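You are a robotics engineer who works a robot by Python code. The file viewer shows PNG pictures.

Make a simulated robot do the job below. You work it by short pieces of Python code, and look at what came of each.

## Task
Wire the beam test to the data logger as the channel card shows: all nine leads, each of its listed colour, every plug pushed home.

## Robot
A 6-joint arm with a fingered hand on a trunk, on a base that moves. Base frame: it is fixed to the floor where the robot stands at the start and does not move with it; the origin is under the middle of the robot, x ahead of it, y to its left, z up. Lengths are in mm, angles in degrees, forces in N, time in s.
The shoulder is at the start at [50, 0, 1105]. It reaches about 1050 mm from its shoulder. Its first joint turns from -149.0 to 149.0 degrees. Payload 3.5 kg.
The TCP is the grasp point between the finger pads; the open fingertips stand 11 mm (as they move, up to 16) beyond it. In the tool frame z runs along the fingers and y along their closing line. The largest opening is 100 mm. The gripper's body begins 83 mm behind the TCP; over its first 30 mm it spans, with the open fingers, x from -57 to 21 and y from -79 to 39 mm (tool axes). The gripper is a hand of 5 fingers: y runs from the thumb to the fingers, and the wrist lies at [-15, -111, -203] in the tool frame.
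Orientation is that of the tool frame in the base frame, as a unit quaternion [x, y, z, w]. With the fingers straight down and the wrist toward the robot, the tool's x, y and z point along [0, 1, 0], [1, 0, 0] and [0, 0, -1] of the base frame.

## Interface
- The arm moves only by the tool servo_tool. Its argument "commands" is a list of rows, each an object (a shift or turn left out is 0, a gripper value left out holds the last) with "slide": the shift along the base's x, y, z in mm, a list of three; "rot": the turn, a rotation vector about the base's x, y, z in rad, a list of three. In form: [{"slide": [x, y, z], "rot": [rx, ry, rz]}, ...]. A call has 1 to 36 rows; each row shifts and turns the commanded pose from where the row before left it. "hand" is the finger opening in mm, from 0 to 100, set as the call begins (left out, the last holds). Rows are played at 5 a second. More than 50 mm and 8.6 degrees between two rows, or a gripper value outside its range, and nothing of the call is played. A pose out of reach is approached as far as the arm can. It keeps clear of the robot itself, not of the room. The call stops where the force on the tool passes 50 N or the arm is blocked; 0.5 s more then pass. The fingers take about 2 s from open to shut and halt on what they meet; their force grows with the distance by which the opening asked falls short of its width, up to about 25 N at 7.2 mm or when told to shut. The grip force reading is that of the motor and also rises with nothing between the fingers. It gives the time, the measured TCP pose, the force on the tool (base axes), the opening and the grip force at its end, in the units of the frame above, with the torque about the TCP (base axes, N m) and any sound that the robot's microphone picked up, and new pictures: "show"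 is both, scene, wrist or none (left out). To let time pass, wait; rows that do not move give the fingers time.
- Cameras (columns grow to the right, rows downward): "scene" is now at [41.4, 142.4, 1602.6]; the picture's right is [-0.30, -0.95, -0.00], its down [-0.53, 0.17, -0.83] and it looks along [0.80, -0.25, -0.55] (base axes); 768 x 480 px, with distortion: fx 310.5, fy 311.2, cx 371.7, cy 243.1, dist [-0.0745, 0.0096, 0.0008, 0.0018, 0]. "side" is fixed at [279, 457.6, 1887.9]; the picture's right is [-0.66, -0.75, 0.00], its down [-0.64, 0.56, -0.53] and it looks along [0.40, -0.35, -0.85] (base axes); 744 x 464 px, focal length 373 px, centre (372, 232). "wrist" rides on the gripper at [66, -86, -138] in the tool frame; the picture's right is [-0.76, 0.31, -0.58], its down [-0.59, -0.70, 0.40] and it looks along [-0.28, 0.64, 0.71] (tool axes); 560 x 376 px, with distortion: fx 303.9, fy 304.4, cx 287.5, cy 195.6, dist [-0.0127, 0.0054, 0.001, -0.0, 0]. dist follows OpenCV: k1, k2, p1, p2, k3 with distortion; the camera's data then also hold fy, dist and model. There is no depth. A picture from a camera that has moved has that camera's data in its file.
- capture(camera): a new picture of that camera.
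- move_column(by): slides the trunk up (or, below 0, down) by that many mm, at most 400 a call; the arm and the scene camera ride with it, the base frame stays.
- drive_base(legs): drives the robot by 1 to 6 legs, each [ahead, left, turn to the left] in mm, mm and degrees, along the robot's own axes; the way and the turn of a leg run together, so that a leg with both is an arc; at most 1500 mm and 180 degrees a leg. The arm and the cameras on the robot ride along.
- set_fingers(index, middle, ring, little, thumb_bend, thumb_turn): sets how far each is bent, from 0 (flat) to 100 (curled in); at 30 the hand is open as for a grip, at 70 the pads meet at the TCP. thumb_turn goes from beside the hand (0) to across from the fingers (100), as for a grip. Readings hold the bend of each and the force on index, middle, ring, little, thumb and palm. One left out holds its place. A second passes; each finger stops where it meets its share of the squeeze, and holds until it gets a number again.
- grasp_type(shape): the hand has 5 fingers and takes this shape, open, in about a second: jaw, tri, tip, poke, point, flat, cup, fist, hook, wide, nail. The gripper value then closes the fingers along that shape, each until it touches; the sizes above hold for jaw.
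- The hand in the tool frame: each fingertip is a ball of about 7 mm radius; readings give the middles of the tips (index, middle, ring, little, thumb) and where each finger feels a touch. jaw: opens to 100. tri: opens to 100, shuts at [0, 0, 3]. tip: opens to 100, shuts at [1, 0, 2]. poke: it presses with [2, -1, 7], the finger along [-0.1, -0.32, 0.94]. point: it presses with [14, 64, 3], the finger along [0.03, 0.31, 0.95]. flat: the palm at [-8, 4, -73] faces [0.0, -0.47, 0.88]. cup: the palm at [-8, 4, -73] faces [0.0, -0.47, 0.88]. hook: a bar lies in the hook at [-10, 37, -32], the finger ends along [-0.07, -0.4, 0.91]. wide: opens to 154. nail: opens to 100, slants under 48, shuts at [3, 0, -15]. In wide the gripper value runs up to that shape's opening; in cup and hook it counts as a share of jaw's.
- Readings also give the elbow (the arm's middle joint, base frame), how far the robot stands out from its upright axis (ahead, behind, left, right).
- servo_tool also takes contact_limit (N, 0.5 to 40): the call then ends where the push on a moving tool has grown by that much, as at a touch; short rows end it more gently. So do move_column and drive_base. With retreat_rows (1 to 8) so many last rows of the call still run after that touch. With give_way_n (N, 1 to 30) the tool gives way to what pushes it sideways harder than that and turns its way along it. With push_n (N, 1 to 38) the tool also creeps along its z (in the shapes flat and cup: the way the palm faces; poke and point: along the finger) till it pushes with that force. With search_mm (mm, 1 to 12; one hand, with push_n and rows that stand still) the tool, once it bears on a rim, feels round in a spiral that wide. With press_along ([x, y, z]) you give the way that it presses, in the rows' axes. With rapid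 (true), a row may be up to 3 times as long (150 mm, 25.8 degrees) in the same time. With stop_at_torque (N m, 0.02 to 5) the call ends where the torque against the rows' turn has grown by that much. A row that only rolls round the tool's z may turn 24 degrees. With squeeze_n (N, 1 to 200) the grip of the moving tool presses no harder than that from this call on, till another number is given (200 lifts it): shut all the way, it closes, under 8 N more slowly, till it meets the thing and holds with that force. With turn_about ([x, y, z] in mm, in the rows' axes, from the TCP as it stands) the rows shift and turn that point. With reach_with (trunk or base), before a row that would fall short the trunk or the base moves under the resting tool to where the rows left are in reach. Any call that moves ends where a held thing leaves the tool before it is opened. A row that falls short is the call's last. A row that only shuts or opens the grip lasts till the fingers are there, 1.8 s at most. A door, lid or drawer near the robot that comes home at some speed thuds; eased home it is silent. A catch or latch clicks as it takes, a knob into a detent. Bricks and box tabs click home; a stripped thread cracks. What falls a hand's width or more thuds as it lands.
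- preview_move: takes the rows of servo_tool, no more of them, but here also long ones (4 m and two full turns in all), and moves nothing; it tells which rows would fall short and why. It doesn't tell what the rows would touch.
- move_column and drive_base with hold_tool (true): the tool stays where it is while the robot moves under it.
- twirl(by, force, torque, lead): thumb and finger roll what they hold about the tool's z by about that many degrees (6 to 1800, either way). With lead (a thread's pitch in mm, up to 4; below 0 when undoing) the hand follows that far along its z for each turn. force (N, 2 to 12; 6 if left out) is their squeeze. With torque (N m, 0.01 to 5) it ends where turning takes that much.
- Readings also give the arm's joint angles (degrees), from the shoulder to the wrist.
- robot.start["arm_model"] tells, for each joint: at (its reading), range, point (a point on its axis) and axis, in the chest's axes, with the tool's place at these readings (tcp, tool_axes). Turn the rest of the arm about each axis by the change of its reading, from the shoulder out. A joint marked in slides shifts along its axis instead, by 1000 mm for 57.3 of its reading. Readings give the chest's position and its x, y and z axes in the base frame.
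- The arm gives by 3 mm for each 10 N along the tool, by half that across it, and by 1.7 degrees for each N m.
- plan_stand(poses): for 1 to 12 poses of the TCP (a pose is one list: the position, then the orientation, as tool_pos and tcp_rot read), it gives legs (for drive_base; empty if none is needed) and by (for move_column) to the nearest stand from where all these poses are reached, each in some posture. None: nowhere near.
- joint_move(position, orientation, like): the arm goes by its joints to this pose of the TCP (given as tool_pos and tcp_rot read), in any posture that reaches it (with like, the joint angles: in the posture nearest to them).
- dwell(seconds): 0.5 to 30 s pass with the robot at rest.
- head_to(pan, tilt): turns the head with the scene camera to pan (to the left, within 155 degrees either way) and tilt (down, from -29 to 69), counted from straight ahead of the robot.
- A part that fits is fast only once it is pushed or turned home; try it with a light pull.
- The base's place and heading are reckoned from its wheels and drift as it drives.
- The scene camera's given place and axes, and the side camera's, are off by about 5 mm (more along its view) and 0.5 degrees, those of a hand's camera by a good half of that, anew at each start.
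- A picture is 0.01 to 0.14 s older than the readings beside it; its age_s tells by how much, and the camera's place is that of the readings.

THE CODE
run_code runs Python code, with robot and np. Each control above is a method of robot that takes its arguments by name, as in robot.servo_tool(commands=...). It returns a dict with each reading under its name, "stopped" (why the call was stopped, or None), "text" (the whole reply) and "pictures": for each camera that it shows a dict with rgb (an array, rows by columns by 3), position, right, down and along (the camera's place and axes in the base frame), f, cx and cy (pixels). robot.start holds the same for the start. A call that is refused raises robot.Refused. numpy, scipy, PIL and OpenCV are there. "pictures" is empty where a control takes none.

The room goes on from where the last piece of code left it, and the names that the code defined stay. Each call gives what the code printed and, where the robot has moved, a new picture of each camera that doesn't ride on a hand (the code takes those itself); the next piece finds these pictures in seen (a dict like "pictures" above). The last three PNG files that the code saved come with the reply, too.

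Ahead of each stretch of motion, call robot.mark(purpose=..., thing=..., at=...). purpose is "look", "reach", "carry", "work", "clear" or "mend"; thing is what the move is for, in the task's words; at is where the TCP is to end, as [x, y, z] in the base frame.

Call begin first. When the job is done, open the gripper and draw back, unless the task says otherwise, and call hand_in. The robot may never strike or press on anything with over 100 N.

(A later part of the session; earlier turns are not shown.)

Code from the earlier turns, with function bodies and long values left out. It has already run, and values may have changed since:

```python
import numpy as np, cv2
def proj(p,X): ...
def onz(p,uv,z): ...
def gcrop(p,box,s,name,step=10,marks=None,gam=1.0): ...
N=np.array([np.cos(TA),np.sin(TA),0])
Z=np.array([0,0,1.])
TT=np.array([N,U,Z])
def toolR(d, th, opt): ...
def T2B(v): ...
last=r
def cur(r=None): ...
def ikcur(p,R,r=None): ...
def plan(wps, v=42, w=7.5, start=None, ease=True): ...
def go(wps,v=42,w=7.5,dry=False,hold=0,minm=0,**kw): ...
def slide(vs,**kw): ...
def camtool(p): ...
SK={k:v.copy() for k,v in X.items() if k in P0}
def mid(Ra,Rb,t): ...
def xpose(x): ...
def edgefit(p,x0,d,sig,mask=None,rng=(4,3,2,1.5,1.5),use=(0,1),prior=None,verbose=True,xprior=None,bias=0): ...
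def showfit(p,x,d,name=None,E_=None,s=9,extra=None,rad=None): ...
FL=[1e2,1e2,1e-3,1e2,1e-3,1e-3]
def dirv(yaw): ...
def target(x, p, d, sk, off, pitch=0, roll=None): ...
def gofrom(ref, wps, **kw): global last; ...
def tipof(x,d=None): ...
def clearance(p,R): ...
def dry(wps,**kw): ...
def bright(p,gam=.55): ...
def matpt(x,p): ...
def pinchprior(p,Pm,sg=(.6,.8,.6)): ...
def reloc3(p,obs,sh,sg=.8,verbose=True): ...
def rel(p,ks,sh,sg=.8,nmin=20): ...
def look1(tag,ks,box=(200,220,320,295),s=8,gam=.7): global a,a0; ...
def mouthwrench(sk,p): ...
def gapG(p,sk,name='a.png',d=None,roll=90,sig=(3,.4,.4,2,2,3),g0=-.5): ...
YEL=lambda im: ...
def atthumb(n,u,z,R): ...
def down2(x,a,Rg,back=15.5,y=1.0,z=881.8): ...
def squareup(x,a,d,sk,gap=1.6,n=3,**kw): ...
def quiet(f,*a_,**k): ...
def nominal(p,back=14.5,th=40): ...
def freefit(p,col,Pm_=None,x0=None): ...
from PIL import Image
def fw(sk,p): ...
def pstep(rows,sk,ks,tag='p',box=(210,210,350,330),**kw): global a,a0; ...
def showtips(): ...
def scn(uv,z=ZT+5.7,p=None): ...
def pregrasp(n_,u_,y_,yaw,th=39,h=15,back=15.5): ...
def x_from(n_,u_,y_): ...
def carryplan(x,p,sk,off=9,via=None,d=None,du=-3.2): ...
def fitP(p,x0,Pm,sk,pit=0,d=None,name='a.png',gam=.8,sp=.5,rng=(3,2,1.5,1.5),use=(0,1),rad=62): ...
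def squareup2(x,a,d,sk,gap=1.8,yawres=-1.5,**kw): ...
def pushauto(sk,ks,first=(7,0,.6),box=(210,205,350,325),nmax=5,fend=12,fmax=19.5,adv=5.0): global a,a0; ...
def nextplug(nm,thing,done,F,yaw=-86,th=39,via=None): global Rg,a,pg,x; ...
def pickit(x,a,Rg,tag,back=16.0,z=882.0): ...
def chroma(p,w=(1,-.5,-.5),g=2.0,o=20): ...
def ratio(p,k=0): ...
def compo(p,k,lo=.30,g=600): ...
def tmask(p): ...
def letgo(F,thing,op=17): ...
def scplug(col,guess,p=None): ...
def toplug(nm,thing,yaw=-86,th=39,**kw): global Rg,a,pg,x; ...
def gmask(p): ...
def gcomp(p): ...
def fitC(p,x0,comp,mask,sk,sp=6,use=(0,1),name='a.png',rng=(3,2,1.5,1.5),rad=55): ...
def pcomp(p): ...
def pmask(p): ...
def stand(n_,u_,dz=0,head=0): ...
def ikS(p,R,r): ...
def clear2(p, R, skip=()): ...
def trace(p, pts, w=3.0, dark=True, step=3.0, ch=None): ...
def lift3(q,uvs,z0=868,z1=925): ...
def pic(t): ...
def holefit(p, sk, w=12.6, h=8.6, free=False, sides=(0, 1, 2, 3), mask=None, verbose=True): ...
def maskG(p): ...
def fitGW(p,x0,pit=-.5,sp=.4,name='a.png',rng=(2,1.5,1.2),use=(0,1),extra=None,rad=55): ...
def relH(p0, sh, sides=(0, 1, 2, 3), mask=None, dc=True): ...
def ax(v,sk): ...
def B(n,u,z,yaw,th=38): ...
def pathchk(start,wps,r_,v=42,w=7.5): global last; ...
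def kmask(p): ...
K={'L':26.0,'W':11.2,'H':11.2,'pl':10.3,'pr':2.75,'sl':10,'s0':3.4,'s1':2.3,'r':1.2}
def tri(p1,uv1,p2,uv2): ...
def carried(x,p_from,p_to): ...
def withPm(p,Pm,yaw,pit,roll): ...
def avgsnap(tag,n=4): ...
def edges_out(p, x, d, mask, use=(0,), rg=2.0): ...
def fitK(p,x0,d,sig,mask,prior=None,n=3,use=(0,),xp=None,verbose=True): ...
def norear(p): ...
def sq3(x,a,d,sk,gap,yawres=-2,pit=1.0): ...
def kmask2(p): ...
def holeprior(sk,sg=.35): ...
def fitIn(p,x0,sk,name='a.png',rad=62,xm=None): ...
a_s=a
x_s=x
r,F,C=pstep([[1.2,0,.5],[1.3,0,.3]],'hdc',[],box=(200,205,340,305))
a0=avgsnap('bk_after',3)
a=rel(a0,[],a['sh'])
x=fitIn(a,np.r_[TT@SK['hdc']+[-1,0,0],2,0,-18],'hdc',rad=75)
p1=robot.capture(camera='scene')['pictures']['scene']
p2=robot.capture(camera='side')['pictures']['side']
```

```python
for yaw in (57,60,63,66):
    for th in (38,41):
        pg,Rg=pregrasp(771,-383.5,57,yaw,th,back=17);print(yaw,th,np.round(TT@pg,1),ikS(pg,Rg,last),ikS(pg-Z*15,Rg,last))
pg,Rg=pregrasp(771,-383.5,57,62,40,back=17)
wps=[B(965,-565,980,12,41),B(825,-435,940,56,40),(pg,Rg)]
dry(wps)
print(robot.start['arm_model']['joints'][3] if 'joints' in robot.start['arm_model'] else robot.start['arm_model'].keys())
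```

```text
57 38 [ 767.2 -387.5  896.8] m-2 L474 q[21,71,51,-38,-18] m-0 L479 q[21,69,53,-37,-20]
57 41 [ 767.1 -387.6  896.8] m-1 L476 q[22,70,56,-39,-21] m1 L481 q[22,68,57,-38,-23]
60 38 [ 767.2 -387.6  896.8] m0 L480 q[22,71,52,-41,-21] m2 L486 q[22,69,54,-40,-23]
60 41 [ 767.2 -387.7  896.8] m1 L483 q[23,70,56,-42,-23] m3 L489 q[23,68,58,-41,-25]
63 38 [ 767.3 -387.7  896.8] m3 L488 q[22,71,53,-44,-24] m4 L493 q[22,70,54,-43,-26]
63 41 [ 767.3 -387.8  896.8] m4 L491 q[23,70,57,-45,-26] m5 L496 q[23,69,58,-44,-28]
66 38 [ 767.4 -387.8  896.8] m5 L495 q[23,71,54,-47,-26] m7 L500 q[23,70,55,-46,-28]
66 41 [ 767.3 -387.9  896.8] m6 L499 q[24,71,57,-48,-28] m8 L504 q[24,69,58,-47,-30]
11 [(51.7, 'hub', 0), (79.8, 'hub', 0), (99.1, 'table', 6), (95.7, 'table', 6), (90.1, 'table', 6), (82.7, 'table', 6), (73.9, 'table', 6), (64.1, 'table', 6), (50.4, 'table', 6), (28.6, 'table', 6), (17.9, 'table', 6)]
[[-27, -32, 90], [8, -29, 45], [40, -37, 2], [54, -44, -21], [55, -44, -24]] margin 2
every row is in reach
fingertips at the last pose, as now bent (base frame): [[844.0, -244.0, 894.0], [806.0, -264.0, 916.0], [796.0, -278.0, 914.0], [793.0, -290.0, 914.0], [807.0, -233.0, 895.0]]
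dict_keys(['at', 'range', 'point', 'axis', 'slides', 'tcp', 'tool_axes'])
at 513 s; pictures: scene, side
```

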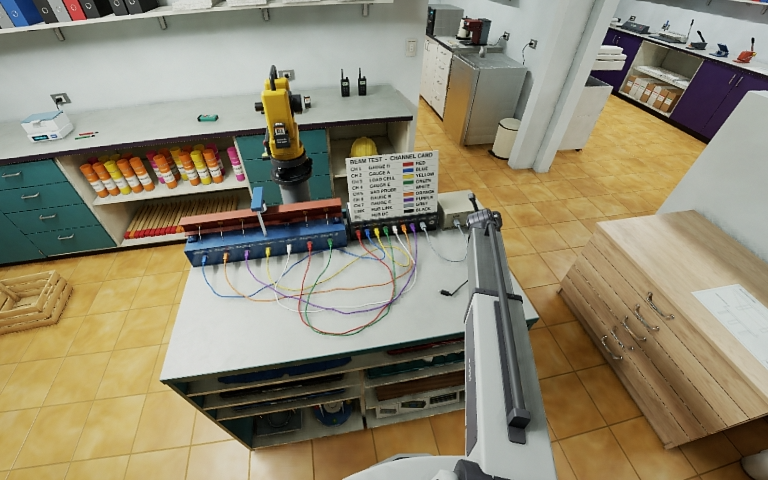

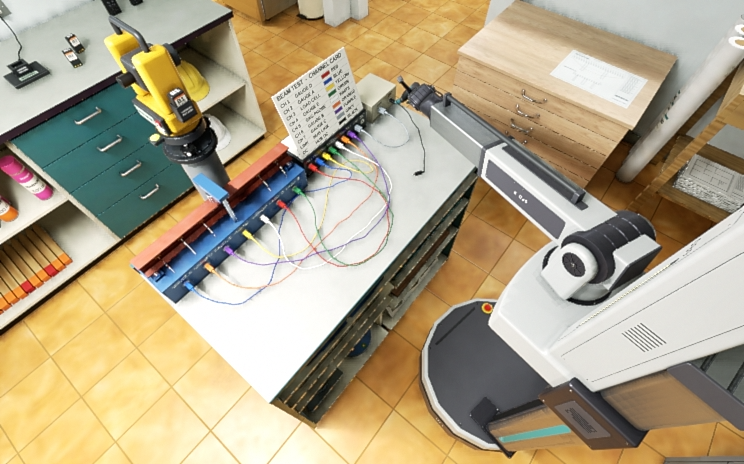

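```python
pg,Rg=pregrasp(771,-383.5,57,63,40,back=17)
wps=[B(965,-565,980,12,41),B(825,-435,940,57,40),(pg,Rg)]
robot.mark(purpose='reach',thing='black lead, free plug',at=[float(v) for v in pg])
r=go(wps,hand=23);a=avgsnap('bk2_pre',3);print(r['joint angles'],r['chest position'])
x0=np.array([771+13*np.cos(np.radians(57)),-383.5+13*np.sin(np.radians(57)),877.6,57,0,0])
showfit(bright(a,.7),x0,K,'a.png',rad=80)
```

```text
time_s:515.4 | opening:22.5 | gripper_force:0.0 | finger forces:[0.1, 0.1, 0.0, 0.0, 0.0, 0.1]
   table [ 766.2 -387.9  899.4] err [-1.  -0.1  2.6] [-0.4  0.1  0. ] F [-0.   0.4  0.4]
[22.9, 70.8, 0.0, 0.5, 55.1, -44.7, -24.8] [202.3, -163.0, 1204.6]
at 515 s; pictures: scene, side, a.png
```

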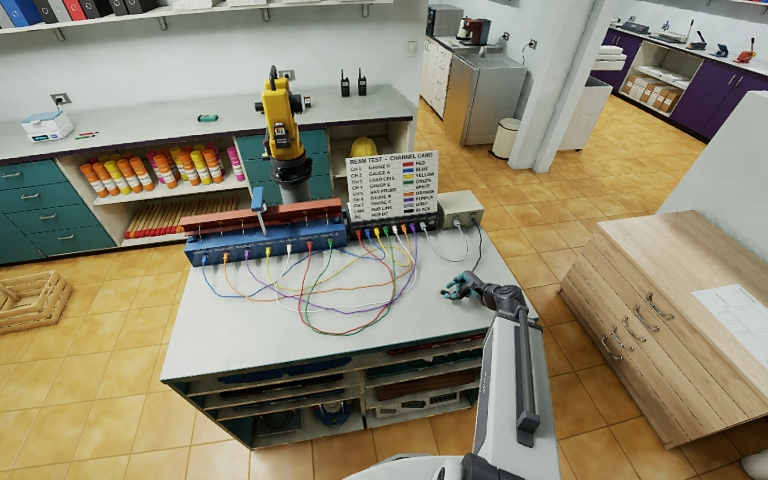

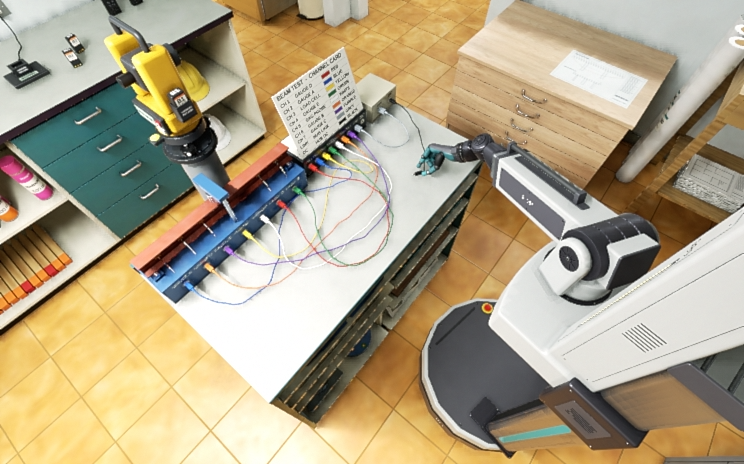

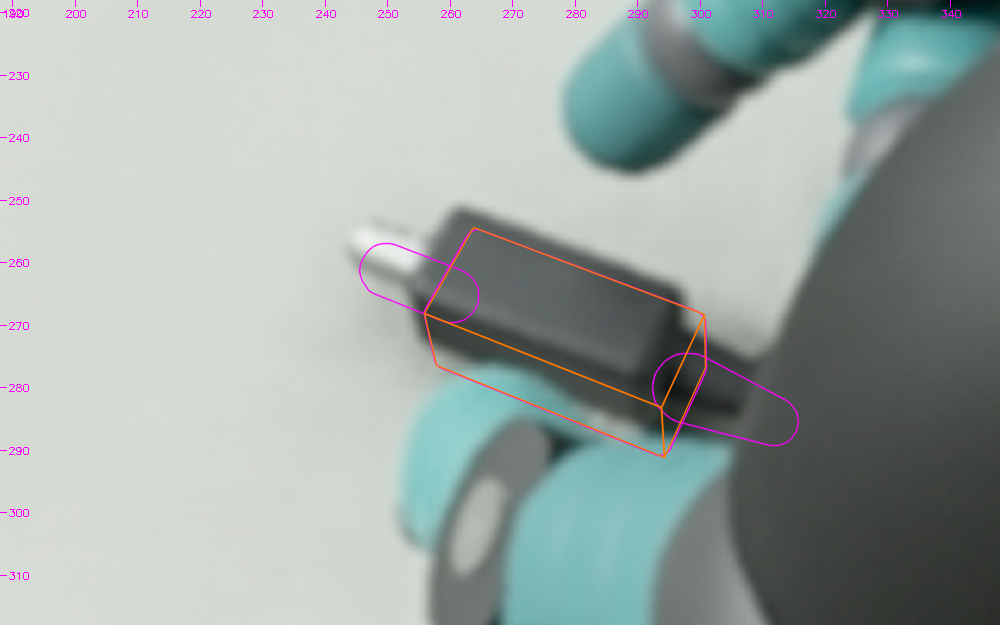

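```python
x1=x0+[2.6,0.3,0,0,0,0]
x,E_,c_=fitK(a,x1,K,FL,kmask(a),n=4)
xf,E2,c2=fitK(a,x,K,(1e2,1e2,1.,1e2,8,8),kmask(a),n=3)
showfit(bright(a,.7),x,K,'a.png',E_,rad=55)
for yaw in (58,60,62):
    Rg=toolR(dirv(yaw),40,'B');o,R=xpose(x);pq=o-R[:,0]*17.5-Rg@np.array([0,1,3.]);pq[2]=881.7;print(yaw,TT@pq,ikS(pq,Rg,last),ikS(pq+Z*8,Rg,last))
```

```text
bk2_pre [ 781.2 -371.2  877.6   57.1   -0.     0. ] sd [0.1 0.1 0.  0.3 0.  0. ] n 62 rms 0.12 cost 2.6
bk2_pre [ 781.  -371.3  877.8   55.8   -2.3    0.9] sd [0.5 0.1 0.8 1.  1.8 1.5] n 62 rms 0.1 cost 1.9
58 [ 769.9 -387.   881.7] m2 L485 q[22,69,56,-39,-23] m1 L482 q[22,69,55,-39,-21]
60 [ 769.9 -387.   881.7] m3 L490 q[22,69,56,-41,-24] m2 L487 q[22,70,56,-41,-23]
62 [ 769.9 -387.1  881.7] m5 L495 q[23,69,57,-43,-26] m4 L492 q[23,70,56,-43,-25]
at 515 s; pictures: a.png
```

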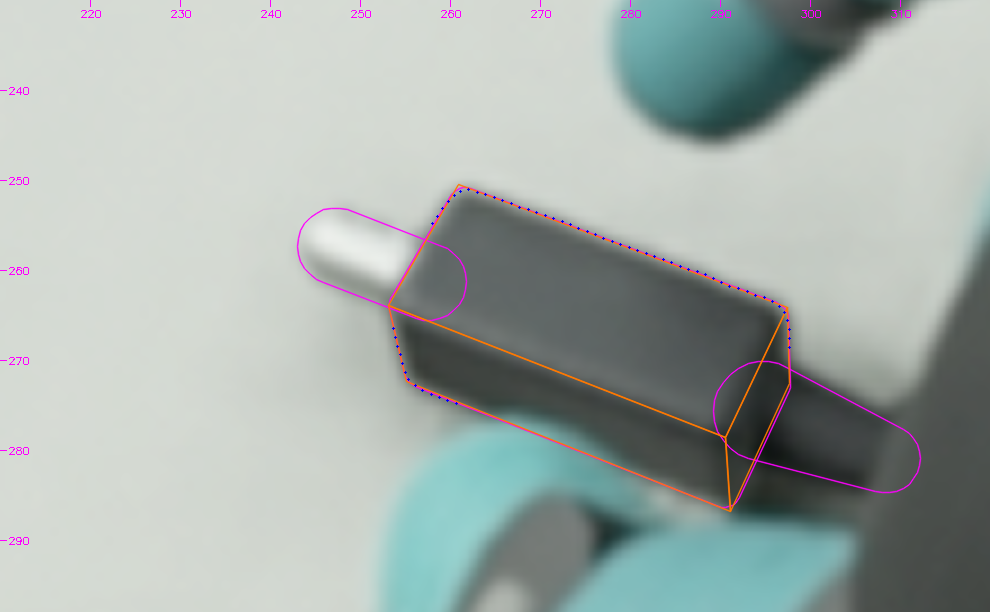

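```python
Rg=toolR(dirv(59.5),40,'B');x_pre=x;a_pre=a
r=down2(x,a,Rg,back=17.5,y=1,z=881.7)
if not r['stopped']:
    Fz=r['force'][2];dz=-1.0 if Fz<1.5 else -.3
    r=slide([[0,0,0],[0,0,0],[0,0,dz/2],[0,0,dz/2],[0,0,0],[0,0,0]],hand=0,squeeze_n=25);print(r['fingertips'][0],r['fingertips'][4],r.get('touch'))
    b_=avgsnap('bk2_grip',3)
    xg,E_,c_=fitK(b_,x,K,(9,9,.5,9,1,2),kmask(b_),n=4);showfit(bright(b_,.7),xg,K,'a.png',E_,rad=55);print(matpt(xg,b_),TT@camtool(b_)[0])
```

```text
time_s:516.9 | opening:22.9 | gripper_force:0.0 | finger forces:[0.0, 0.0, 0.0, 0.1, 3.3, 0.0]
   moved [  3.5  -0.3 -17.5] F [-1.   0.2  3.1] [None, None, None, None, [-3.9, -20.4, 11.8]] [ 771.6 -388.4  880.6]
time_s:519.8 | opening:14.9 | gripper_force:14.1 | finger forces:[11.0, 0.0, 0.0, 0.0, 12.4, 0.0]
   table [ 771.  -388.7  880.8] F [ 0.2 -0.4  1.8] M [0.002, 0.01, 0.01]
[1.3, 12.9, 2.9] [1.6, -8.1, 1.6] [[0.6, 8.4, 2.8], None, None, None, [1.2, -4.1, 3.1]]
bk2_grip [ 781.6 -372.1  877.6   60.5   -0.1    0.5] sd [0.3 0.1 0.5 1.  0.9 1.4] n 38 rms 0.16 cost 2.1
[-15.    0.1   2.6] [ 770.8 -386.1  880.9]
at 520 s; pictures: scene, side, a.png
```

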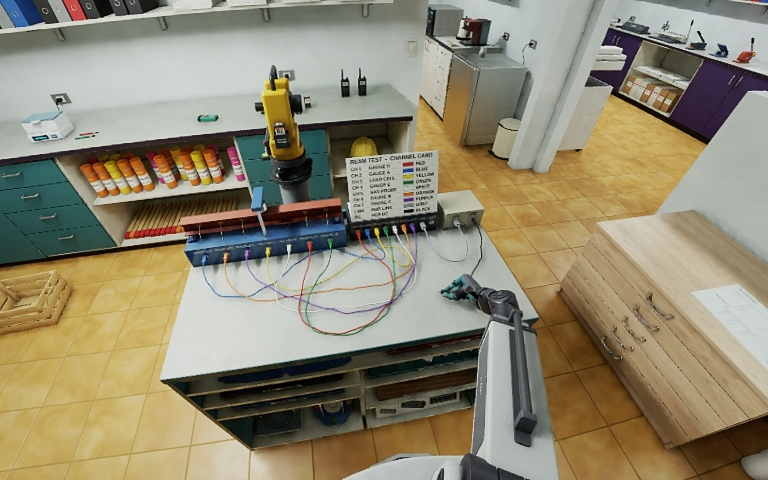

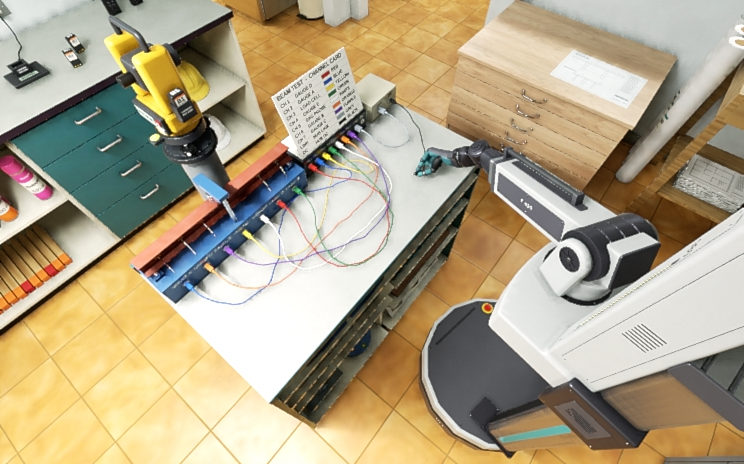

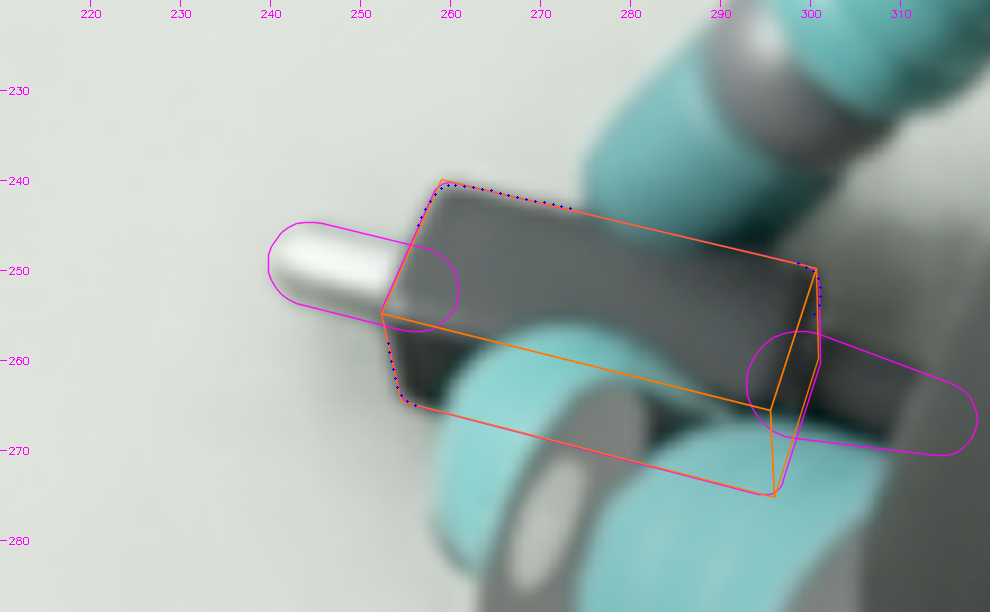

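```python
Pm=matpt(xg,b_)
xx=xg.copy();xx[4]=0;xx[5]=0
pt,Rt=target(xx,b_,K,'dc',11,pitch=0);pt=pt+T2B([.8,-2.6,-.5]);Rc=camtool(b_)[1]
print(TT@pt,clearance(pt,Rt),clearance(pt+T2B([21.3,0,0]),Rt),ikS(pt,Rt,last))
wps=[(T2B([778,-387,915]),mid(Rc,Rt,.02)),(T2B([880,-405,992]),mid(Rc,Rt,.5)),(T2B([975,-428,965]),mid(Rc,Rt,.92)),(pt,Rt)]
out=plan(wps,34);print('margin',min(ikcur(p,R)[0] for p,R in out),'L',min(ikcur(p,R)[2] for p,R in out),min(clearance(p,R) for p,R in out[2:]))
robot.mark(purpose='carry',thing='black lead, to logger DC',at=[float(v) for v in pt])
r=gofrom(b_,wps,v=34)
a0=avgsnap('bk2_front',5);a=rel(a0,['dc'],[-.8,2.6,.7],sg=1.3)
x0=carried(xg,b_,a);print('pred',x0,'e',TT@(SK['dc']-tipof(x0,K)),r['fingertips'][0],r['fingertips'][4])
showfit(bright(a,.55),x0,K,'a.png',rad=70,extra=[SK['dc']]);gcrop(bright(a,.6),(170,190,340,320),6,'b.png')
```

```text
[1028.1 -429.3  920.1] (28.6, 'log', 1) (7.3, 'log', 1) m40 L693 q[-2,78,-48,-46,121]
margin -2.3904814493393522 L 472.69040391954053 (28.6, 'log', 1)
rows 12 margin -2.2 L 473 693 q5 -46
Traceback (most recent call last):
  File "code327", line 8, in <module>
    r=gofrom(b_,wps,v=34)
  File "code40", line 12, in gofrom
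    try: return go(wps,**kw)
                ~~^^^^^^^^^^
  File "code8", line 46, in go
    if not dry: raise RuntimeError('not played')
                ^^^^^^^^^^^^^^^^^^^^^^^^^^^^^^^^
RuntimeError: not played
at 520 s; pictures: none, as the robot has not moved
```

```python
wps=[(T2B([783,-390,912]),Rc),(T2B([885,-412,990]),mid(Rc,Rt,.36)),(T2B([972,-428,968]),mid(Rc,Rt,.85)),(pt,Rt)]
out=plan(wps,34);print([round(ikcur(p,R)[2]) for p,R in out],min(clearance(p,R) for p,R in out[2:]))
robot.mark(purpose='carry',thing='black lead, to logger DC',at=[float(v) for v in pt])
r=gofrom(b_,wps,v=34)
a0=avgsnap('bk2_front',5);a=rel(a0,['dc'],[-.8,2.6,.7],sg=1.3)
x0=carried(xg,b_,a);print('pred',x0,'e',TT@(SK['dc']-tipof(x0,K)),r['fingertips'][0],r['fingertips'][4])
showfit(bright(a,.55),x0,K,'a.png',rad=70,extra=[SK['dc']]);gcrop(bright(a,.6),(170,190,340,320),6,'b.png')
```

```text
[489, 488, 493, 508, 526, 542, 560, 582, 610, 641, 676, 693] (28.6, 'log', 1)
time_s:522.7 | opening:6.3 | gripper_force:11.1 | finger forces:[10.7, 0.0, 0.0, 0.1, 10.7, 0.0]
   table [1029.  -430.3  917.9] err [ 0.9 -1.  -2.2] [ 0.2  0.2 -0.2] F [-0.4 -0.8  0. ]
reloc ['dc'] shift [-1.1  2.4  0.7] rot [-0.0, 0.0, -0.0] res [0.0, -0.0]
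pred [1046.4 -428.9  914.7   -0.8   -0.2    0.6] e [ 9.5 -0.5  2.5] [0.7, 11.7, 3.2] [3.8, -10.0, 3.3]
at 523 s; pictures: scene, side, a.png, b.png
```

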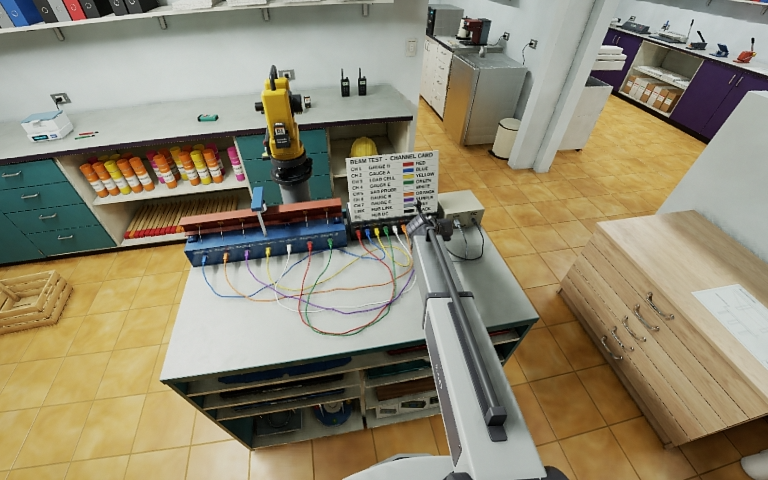

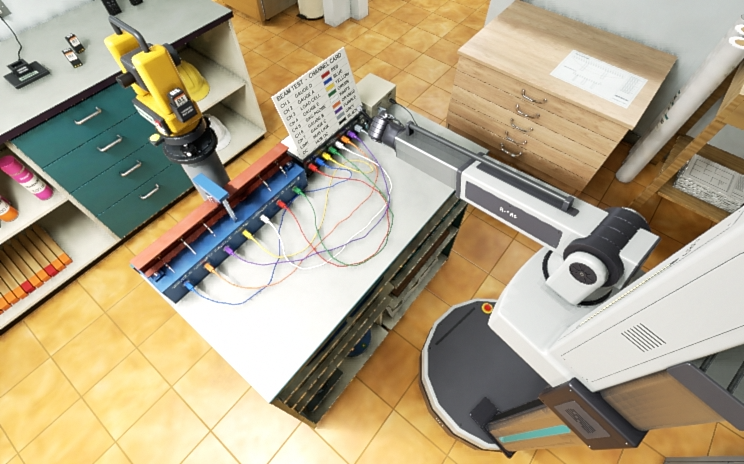

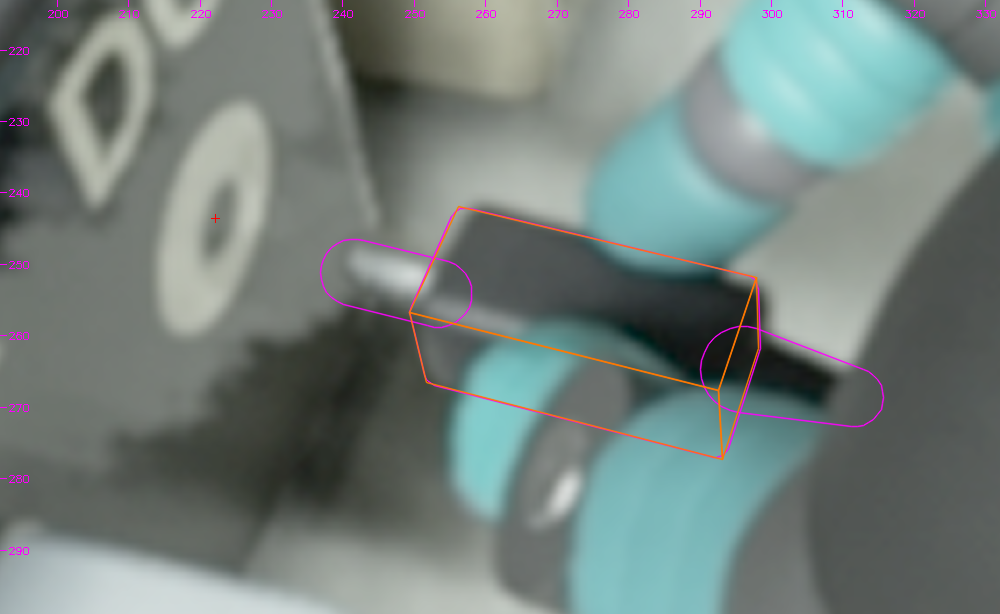

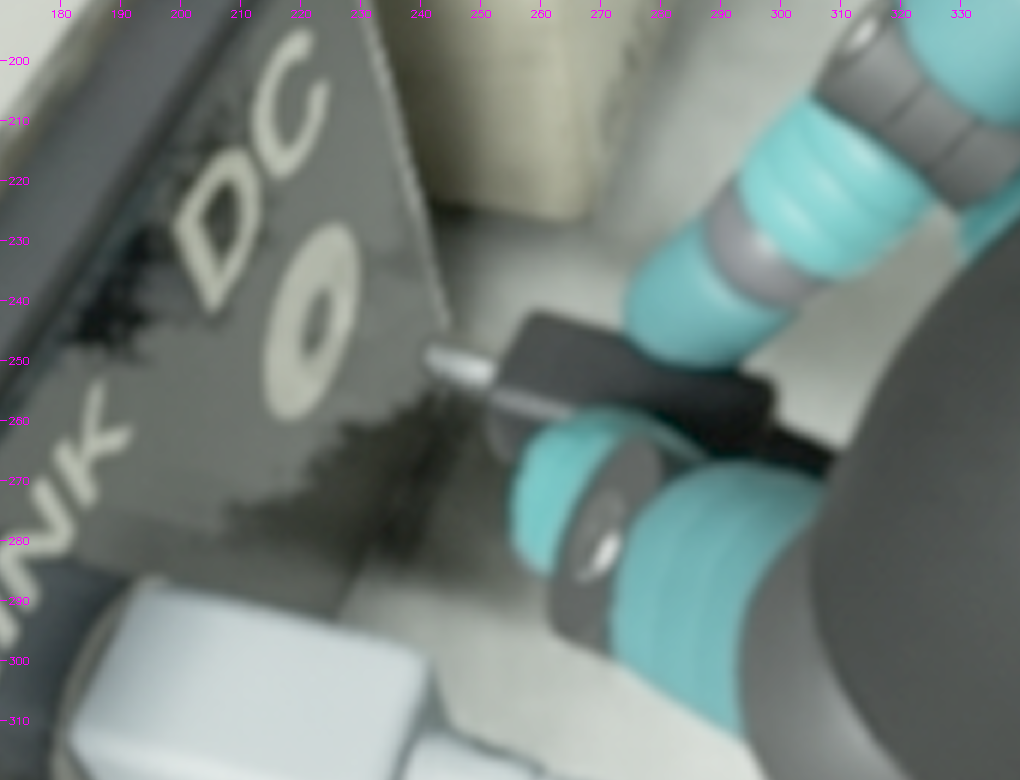

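```python
x1=x0+[-.9,-.3,0,-1.5,0,0]
x,E_,c_=fitK(a,x1,K,(1e2,1e2,1e2,10,1.5,2),kmask(a),prior=pinchprior(a,Pm,(1.5,.8,.5)),n=4);print('e',TT@(SK['dc']-tipof(x,K)),pinchprior(a,Pm,(1,1,1))(x))
x2,E2=edgefit(bright(a,.6),x1,K,(1e2,1e2,1e2,10,1.5,2),rng=(3,2,1.5,1.5),prior=pinchprior(a,Pm,(1.5,.8,.5)),mask=kmask(a),use=(0,));print('e',TT@(SK['dc']-tipof(x2,K)))
showfit(bright(a,.55),x,K,'a.png',E_,rad=58,extra=[SK['dc']])
```

```text
bk2_front [1045.6 -430.2  914.3   -4.9   -0.3    0.5] sd [0.1 0.3 0.5 0.8 1.2 1.9] n 29 rms 0.17 cost 2.6
e [10.3  1.5  2.9] [-0.8  0.2 -0.2]
bk2_front fit [1045.8 -429.8  914.6   -4.8    0.3    2.7] sd [0.2 0.3 0.5 0.9 1.2 1.8] n 25 med|e| 0.21 mean -0.14
e [10.1  1.   2.5]
at 523 s; pictures: a.png
```

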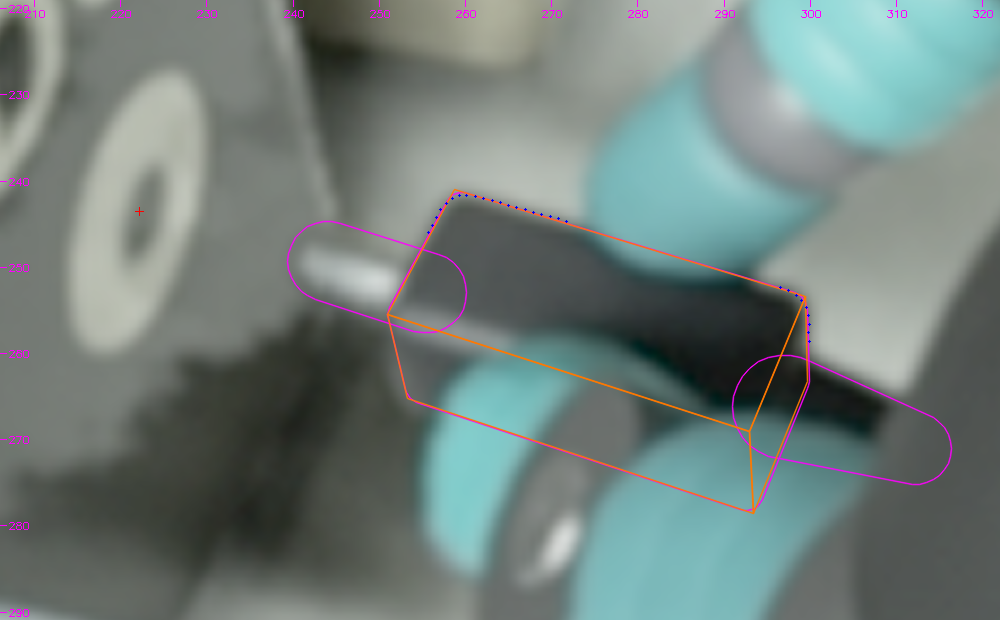

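```python
xb=(x+x2)/2;xb[4]=0;xb[5]=0;a_prev=a
r=sq3(xb,a,K,'dc',2.6,-2.8,0)
a0=avgsnap('bk2_sq',5);a=rel(a0,['dc'],a_prev['sh'],sg=1.0)
x0=carried(xb,a_prev,a);print('pred',x0,'e',TT@(SK['dc']-tipof(x0,K)))
x,E_,_=fitK(a,x0,K,(1e2,1e2,1e2,10,1.2,2),kmask(a),prior=pinchprior(a,Pm,(1.5,.8,.4)));print('    e',TT@(SK['dc']-tipof(x,K)),pinchprior(a,Pm,(1,1,1))(x))
print(r['fingertips'][0],r['fingertips'][4],TT@camtool(a)[0])
showfit(bright(a,.6),x,K,'a.png',E_,rad=55,extra=[SK['dc']]);gcrop(bright(a,.6),(210,215,310,285),10,'b.png')
```

```text
step [7.5 0.6 2.7] [0.  0.  1.4]
time_s:523.7 | opening:5.8 | gripper_force:11.4 | finger forces:[10.7, 0.1, 0.1, 0.0, 10.5, 0.1]
reloc ['dc'] shift [-2.1  2.2  0.3] rot [-0.01, 0.03, -0.02] res [0.0, 0.0]
pred [1052.1 -428.7  918.7   -3.3   -0.1   -0.1] e [ 3.8 -0.3 -1.5]
bk2_sq [1052.6 -429.   919.3   -3.5    0.2   -1.1] sd [0.1 0.3 0.4 0.7 1.  1.9] n 30 rms 0.42 cost 6.0
    e [ 3.2  0.  -2.1] [ 0.   0.2 -0.2]
[1.6, 10.3, 2.5] [2.1, -10.7, 2.6] [1034.7 -427.9  922.4]
at 524 s; pictures: scene, side, a.png, b.png
```

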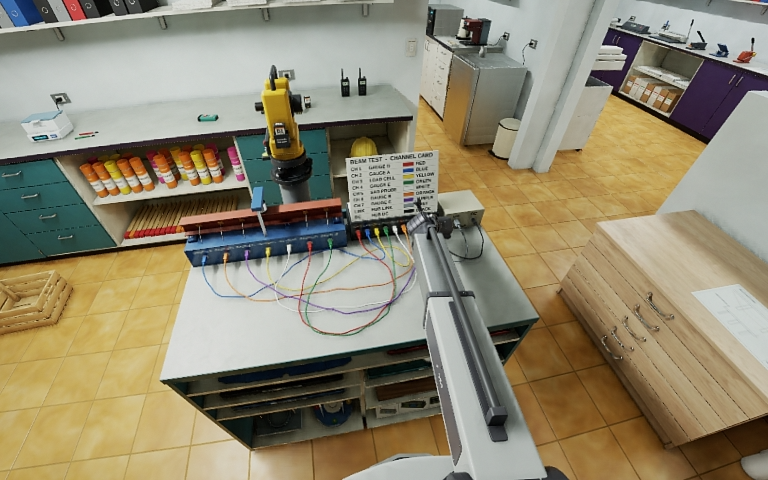

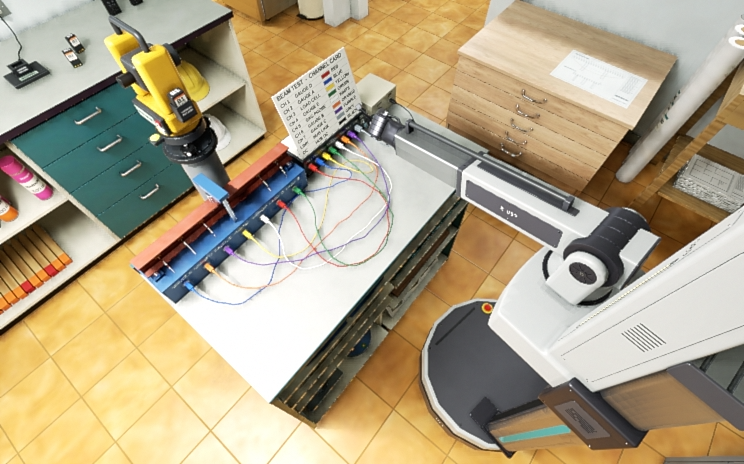

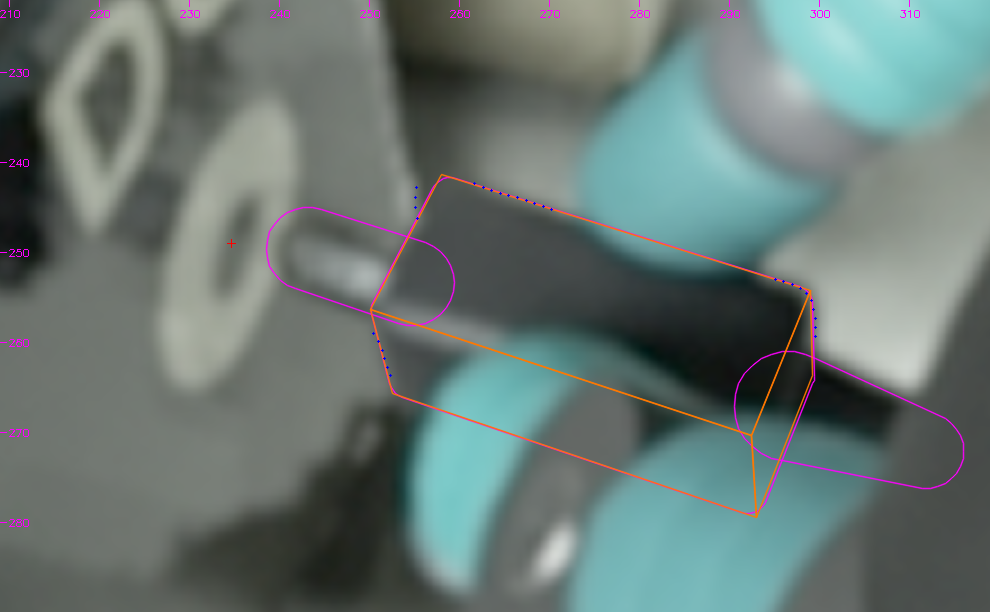

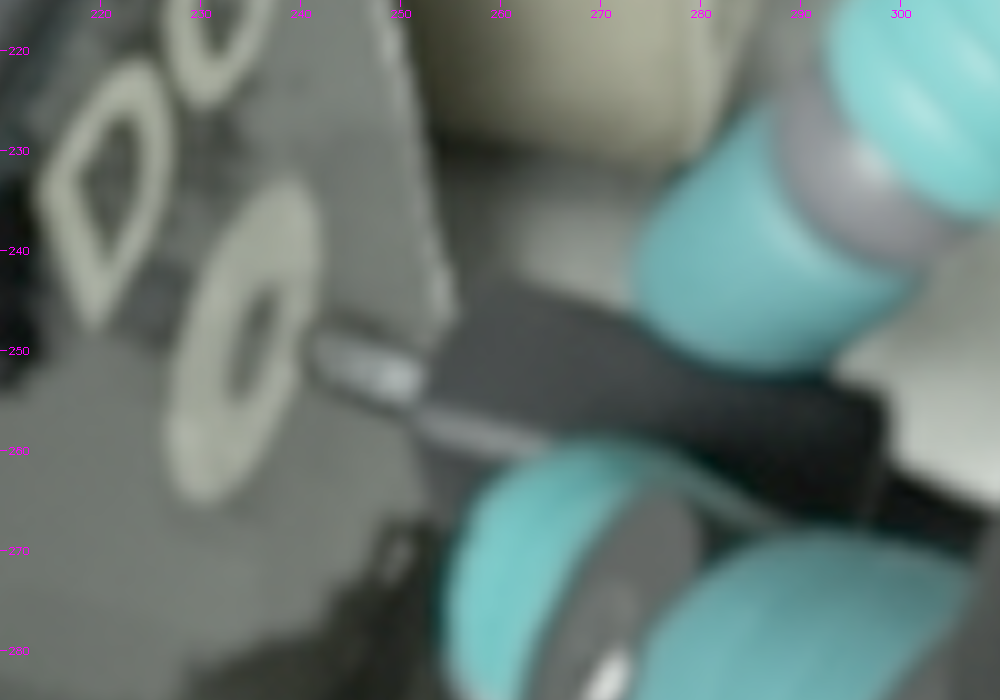

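```python
robot.mark(purpose='work',thing='black lead, plug into logger DC',at=[float(v) for v in cur()[0]+T2B([13.5,.2,-1.8])])
x_sq=x;a_sq=a
r=slide([[.8,.1,-1.2],[1.2,.05,-.6],[1.8,0,0],[1.8,0,0],[1.8,0,0]],contact_limit=2.5)
a0=avgsnap('bk2_in1',4);a=rel(a0,['dc'],a_sq['sh']);F,C=mouthwrench('dc',a);print(TT@camtool(a)[0])
x,E_,_=fitK(a,carried(x_sq,a_sq,a),K,(1e2,1e2,1e2,10,1.5,2),kmask(a),prior=pinchprior(a,Pm,(1.5,.8,.4)));print('    e',TT@(SK['dc']-tipof(x,K)),pinchprior(a,Pm,(1,1,1))(x))
showfit(bright(a,.6),x,K,'a.png',E_,rad=55,extra=[SK['dc']]);gcrop(bright(a,.6),(215,215,315,285),10,'b.png')
```

```text
time_s:525.4 | stopped:stopped in row 5: the force on the tool chan | opening:6.0 | gripper_force:14.9 | finger forces:[12.5, 0.1, 0.0, 0.0, 13.2, 0.0]
   table [1041.4 -429.7  921.1] F [ 0.3  0.2 -0.2] M [0.035, 0.024, 0.02]
reloc ['dc'] shift [-1.2  1.6  1. ] rot [-0.03, -0.06, 0.01] res [-0.0, -0.0]
   F [ 0.3  0.2 -0.2] r [26.  -1.7 -3.6] couple [34. 20. 13.] tips [1.6, 10.3, 2.5] [2.1, -10.7, 2.6] 12.5 13.2 [[0.1, 6.9, 2.4], None, None, None, [2.1, -5.6, 2.9]]
[1040.2 -427.9  920.8]
bk2_in1 [1058.  -429.   917.5   -2.1    0.1   -0.9] sd [0.1 0.3 0.4 0.9 1.2 1.8] n 29 rms 0.14 cost 1.3
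    e [-2.2 -0.2 -0.3] [-0.2  0.6 -0.1]
at 525 s; pictures: scene, side, a.png, b.png
```

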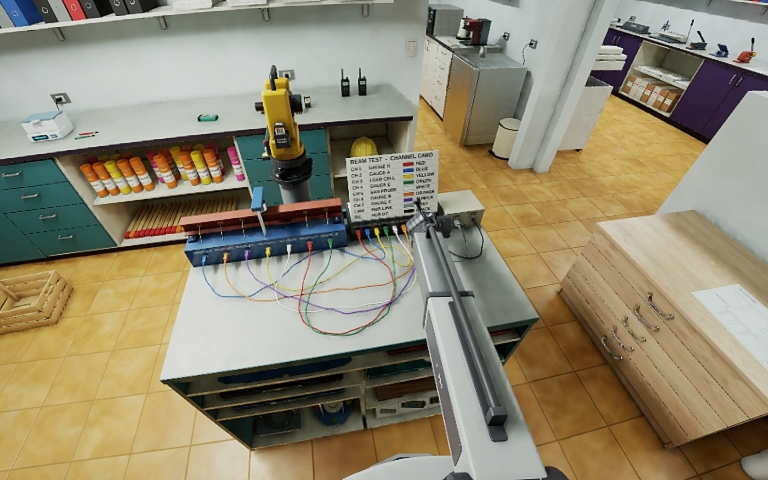

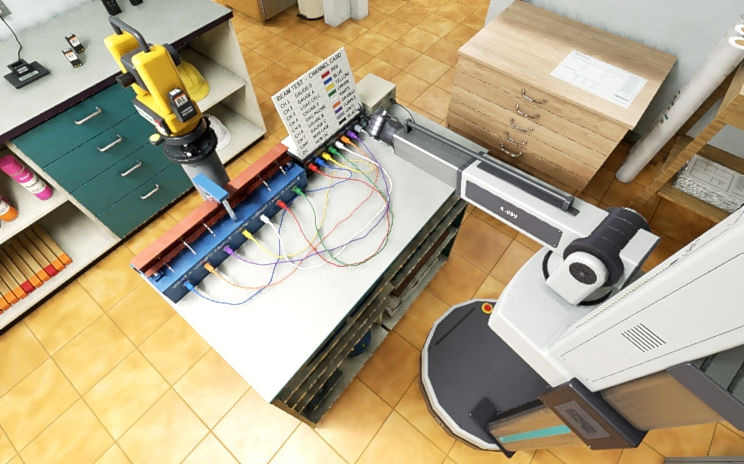

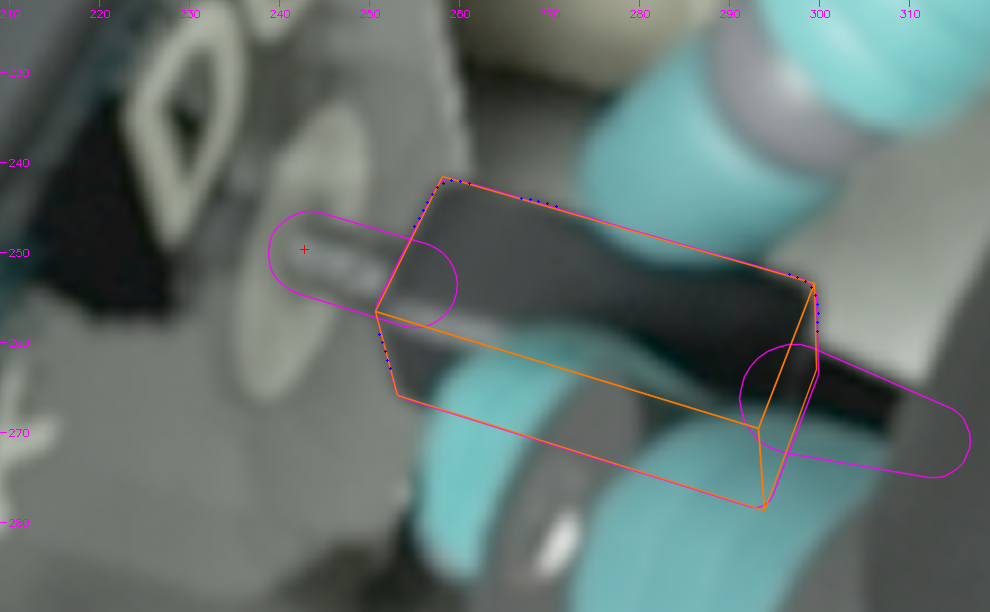

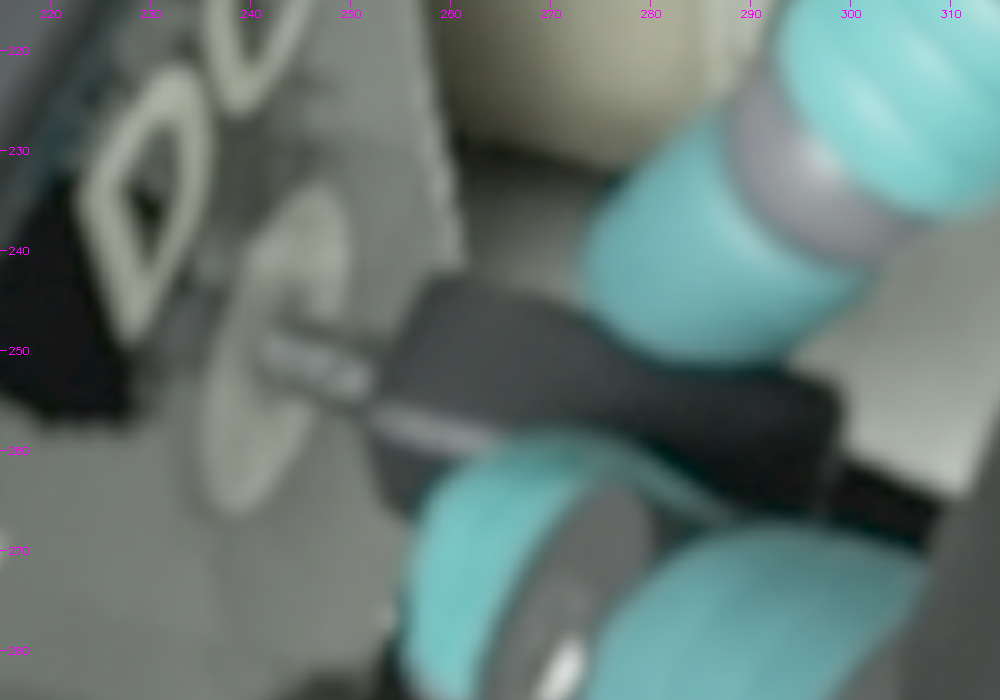

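```python
def pk(rows,ks=['dc']):
    global x
    a_prev=a;x_prev=x
    r,F,C=pstep(rows,'dc',ks,box=(215,205,335,300))
    x,E_,_=fitK(a,carried(x_prev,a_prev,a),K,(1e2,1e2,1e2,10,2,3),kmask(a),prior=pinchprior(a,Pm,(3,.8,.6)),n=4);print('    e',TT@(SK['dc']-tipof(x,K)),'gap',round((TT@SK['dc'])[0]-x[0],1),pinchprior(a,Pm,(1,1,1))(x))
    showfit(bright(a,.6),x,K,'a.png',E_,rad=55,extra=[SK['dc']]);gcrop(bright(a,.6),(220,215,325,290),9,'z.png');return r,F,C
r,F,C=pk([[2.4,.1,.1],[3.2,.1,.2],[2.4,0,.1]])
```

```text
time_s:526.4 | opening:6.3 | gripper_force:24.9 | finger forces:[22.6, 0.0, 0.0, 0.0, 23.0, 0.1]
   table [1045.9 -431.2  920.9] F [-7.8  0.3 -0.1] M [-0.006, 0.021, -0.01]
reloc ['dc'] shift [-0.5  2.4  0.9] rot [0.04, -0.02, 0.03] res [-0.0, 0.0]
   F [-7.8  0.3 -0.1] r [22.2 -1.6 -6.3] couple [ -8. -30.  -5.] tips [1.7, 12.0, 3.1] [1.0, -7.6, 2.6] 22.6 23.0 [[1.4, 7.9, 2.8], None, None, None, [1.2, -4.2, 1.7]]
   tcp [1043.9 -428.   923.5]
p [1060.3 -429.6  918.3    3.7   -0.8   -0.6] sd [0.2 0.4 0.6 1.2 1.8 2.9] n 20 rms 0.18 cost 1.7
    e [-4.4 -0.7 -0.9] gap 5.9 [-1.8  0.3 -0.1]
at 526 s; pictures: scene, side, a.png, z.png
```

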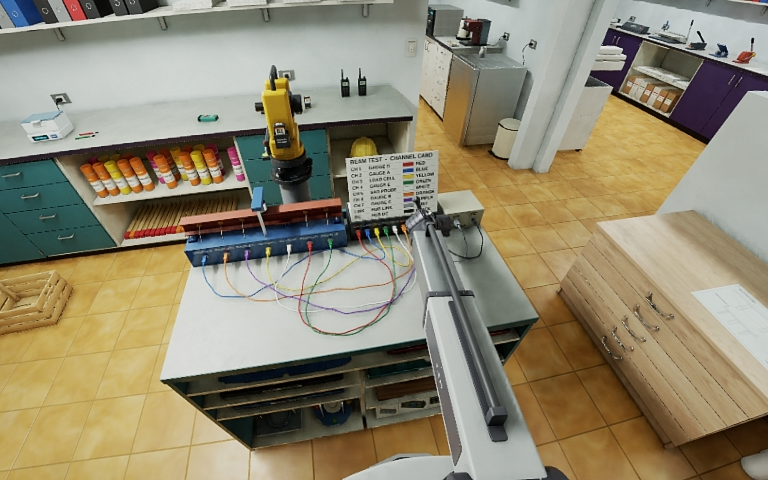

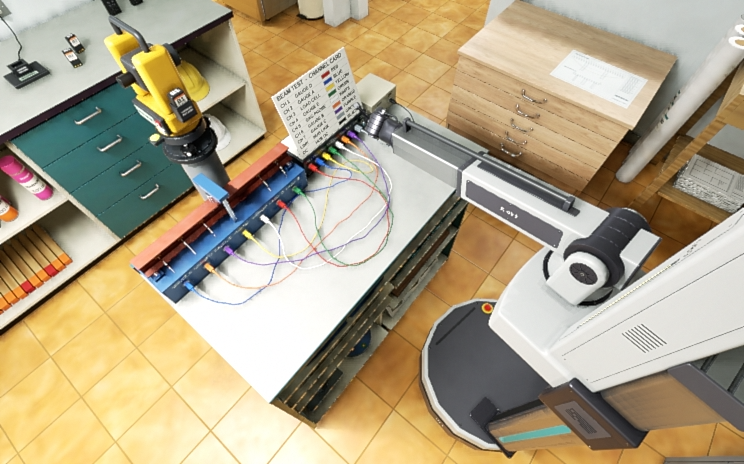

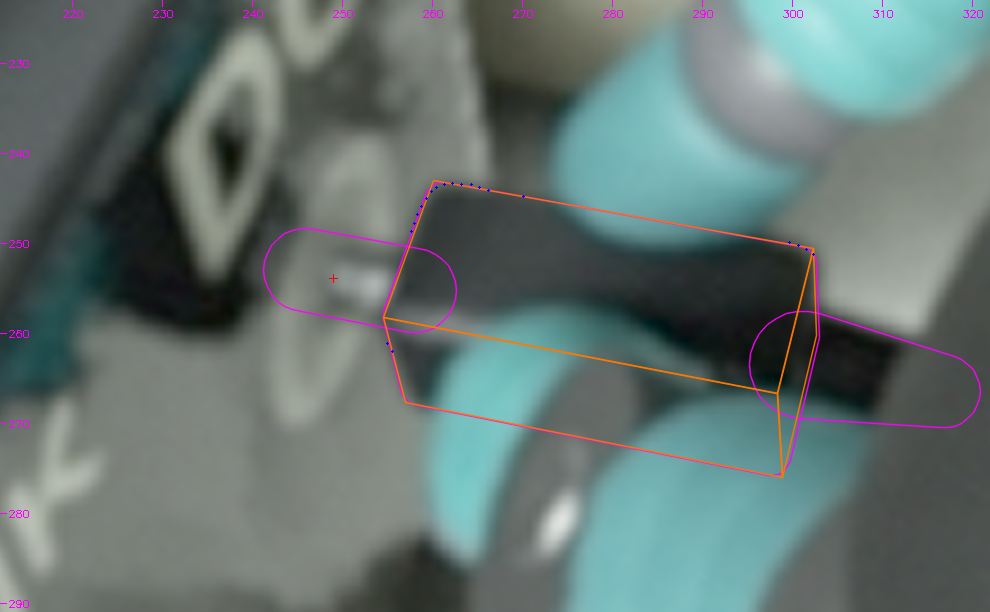

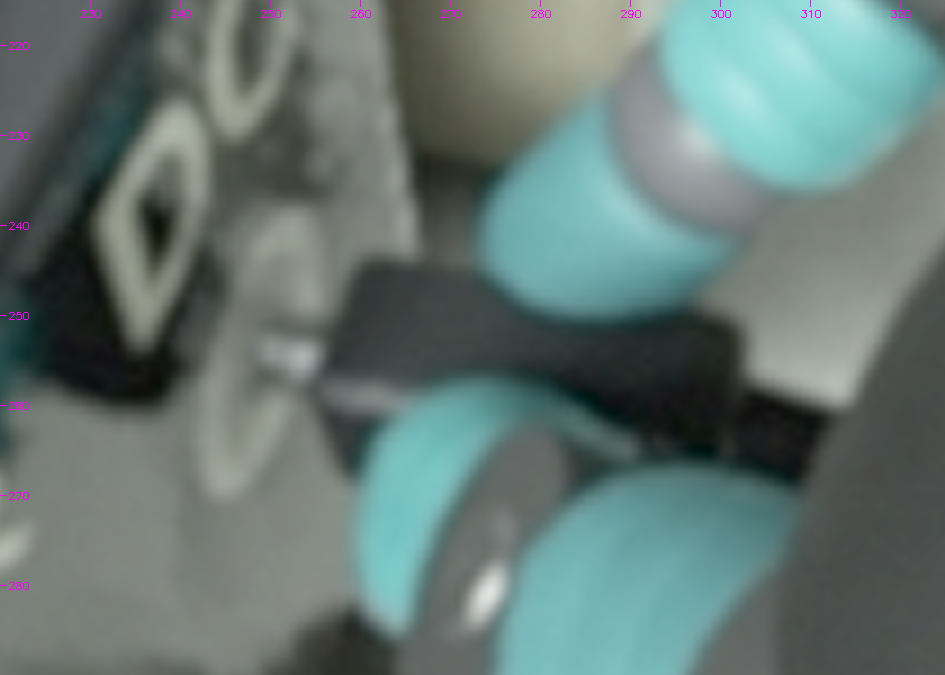

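```python
r,F,C=pk([[.3,1.1,-.2],[1.0,.8,-.1],[1.5,.3,0]])
```

```text
time_s:527.3 | opening:6.1 | gripper_force:25.0 | finger forces:[23.7, 0.0, 0.0, 0.0, 22.8, 0.0]
   table [1047.5 -430.   921.3] F [-11.8  -0.    1.9] M [0.009, 0.049, -0.05]
reloc ['dc'] shift [-2.3  1.4  0.8] rot [-0.06, 0.07, -0.06] res [0.1, -0.0]
   F [-11.8  -0.    1.9] r [20.3 -1.7 -5.1] couple [ 13.  28. -29.] tips [1.7, 12.0, 3.1] [1.0, -7.6, 2.6] 23.7 22.8 [[1.0, 8.7, 3.4], None, None, None, [0.9, -3.0, 1.5]]
   tcp [1045.9 -427.9  922.3]
p [1062.1 -430.3  917.     1.3   -1.5   -0. ] sd [0.2 0.4 0.7 1.3 1.9 2.9] n 19 rms 0.2 cost 2.0
    e [-6.3  0.5  0.5] gap 4.0 [-1.8  0.5 -0.2]
at 527 s; pictures: scene, side, a.png, z.png
```

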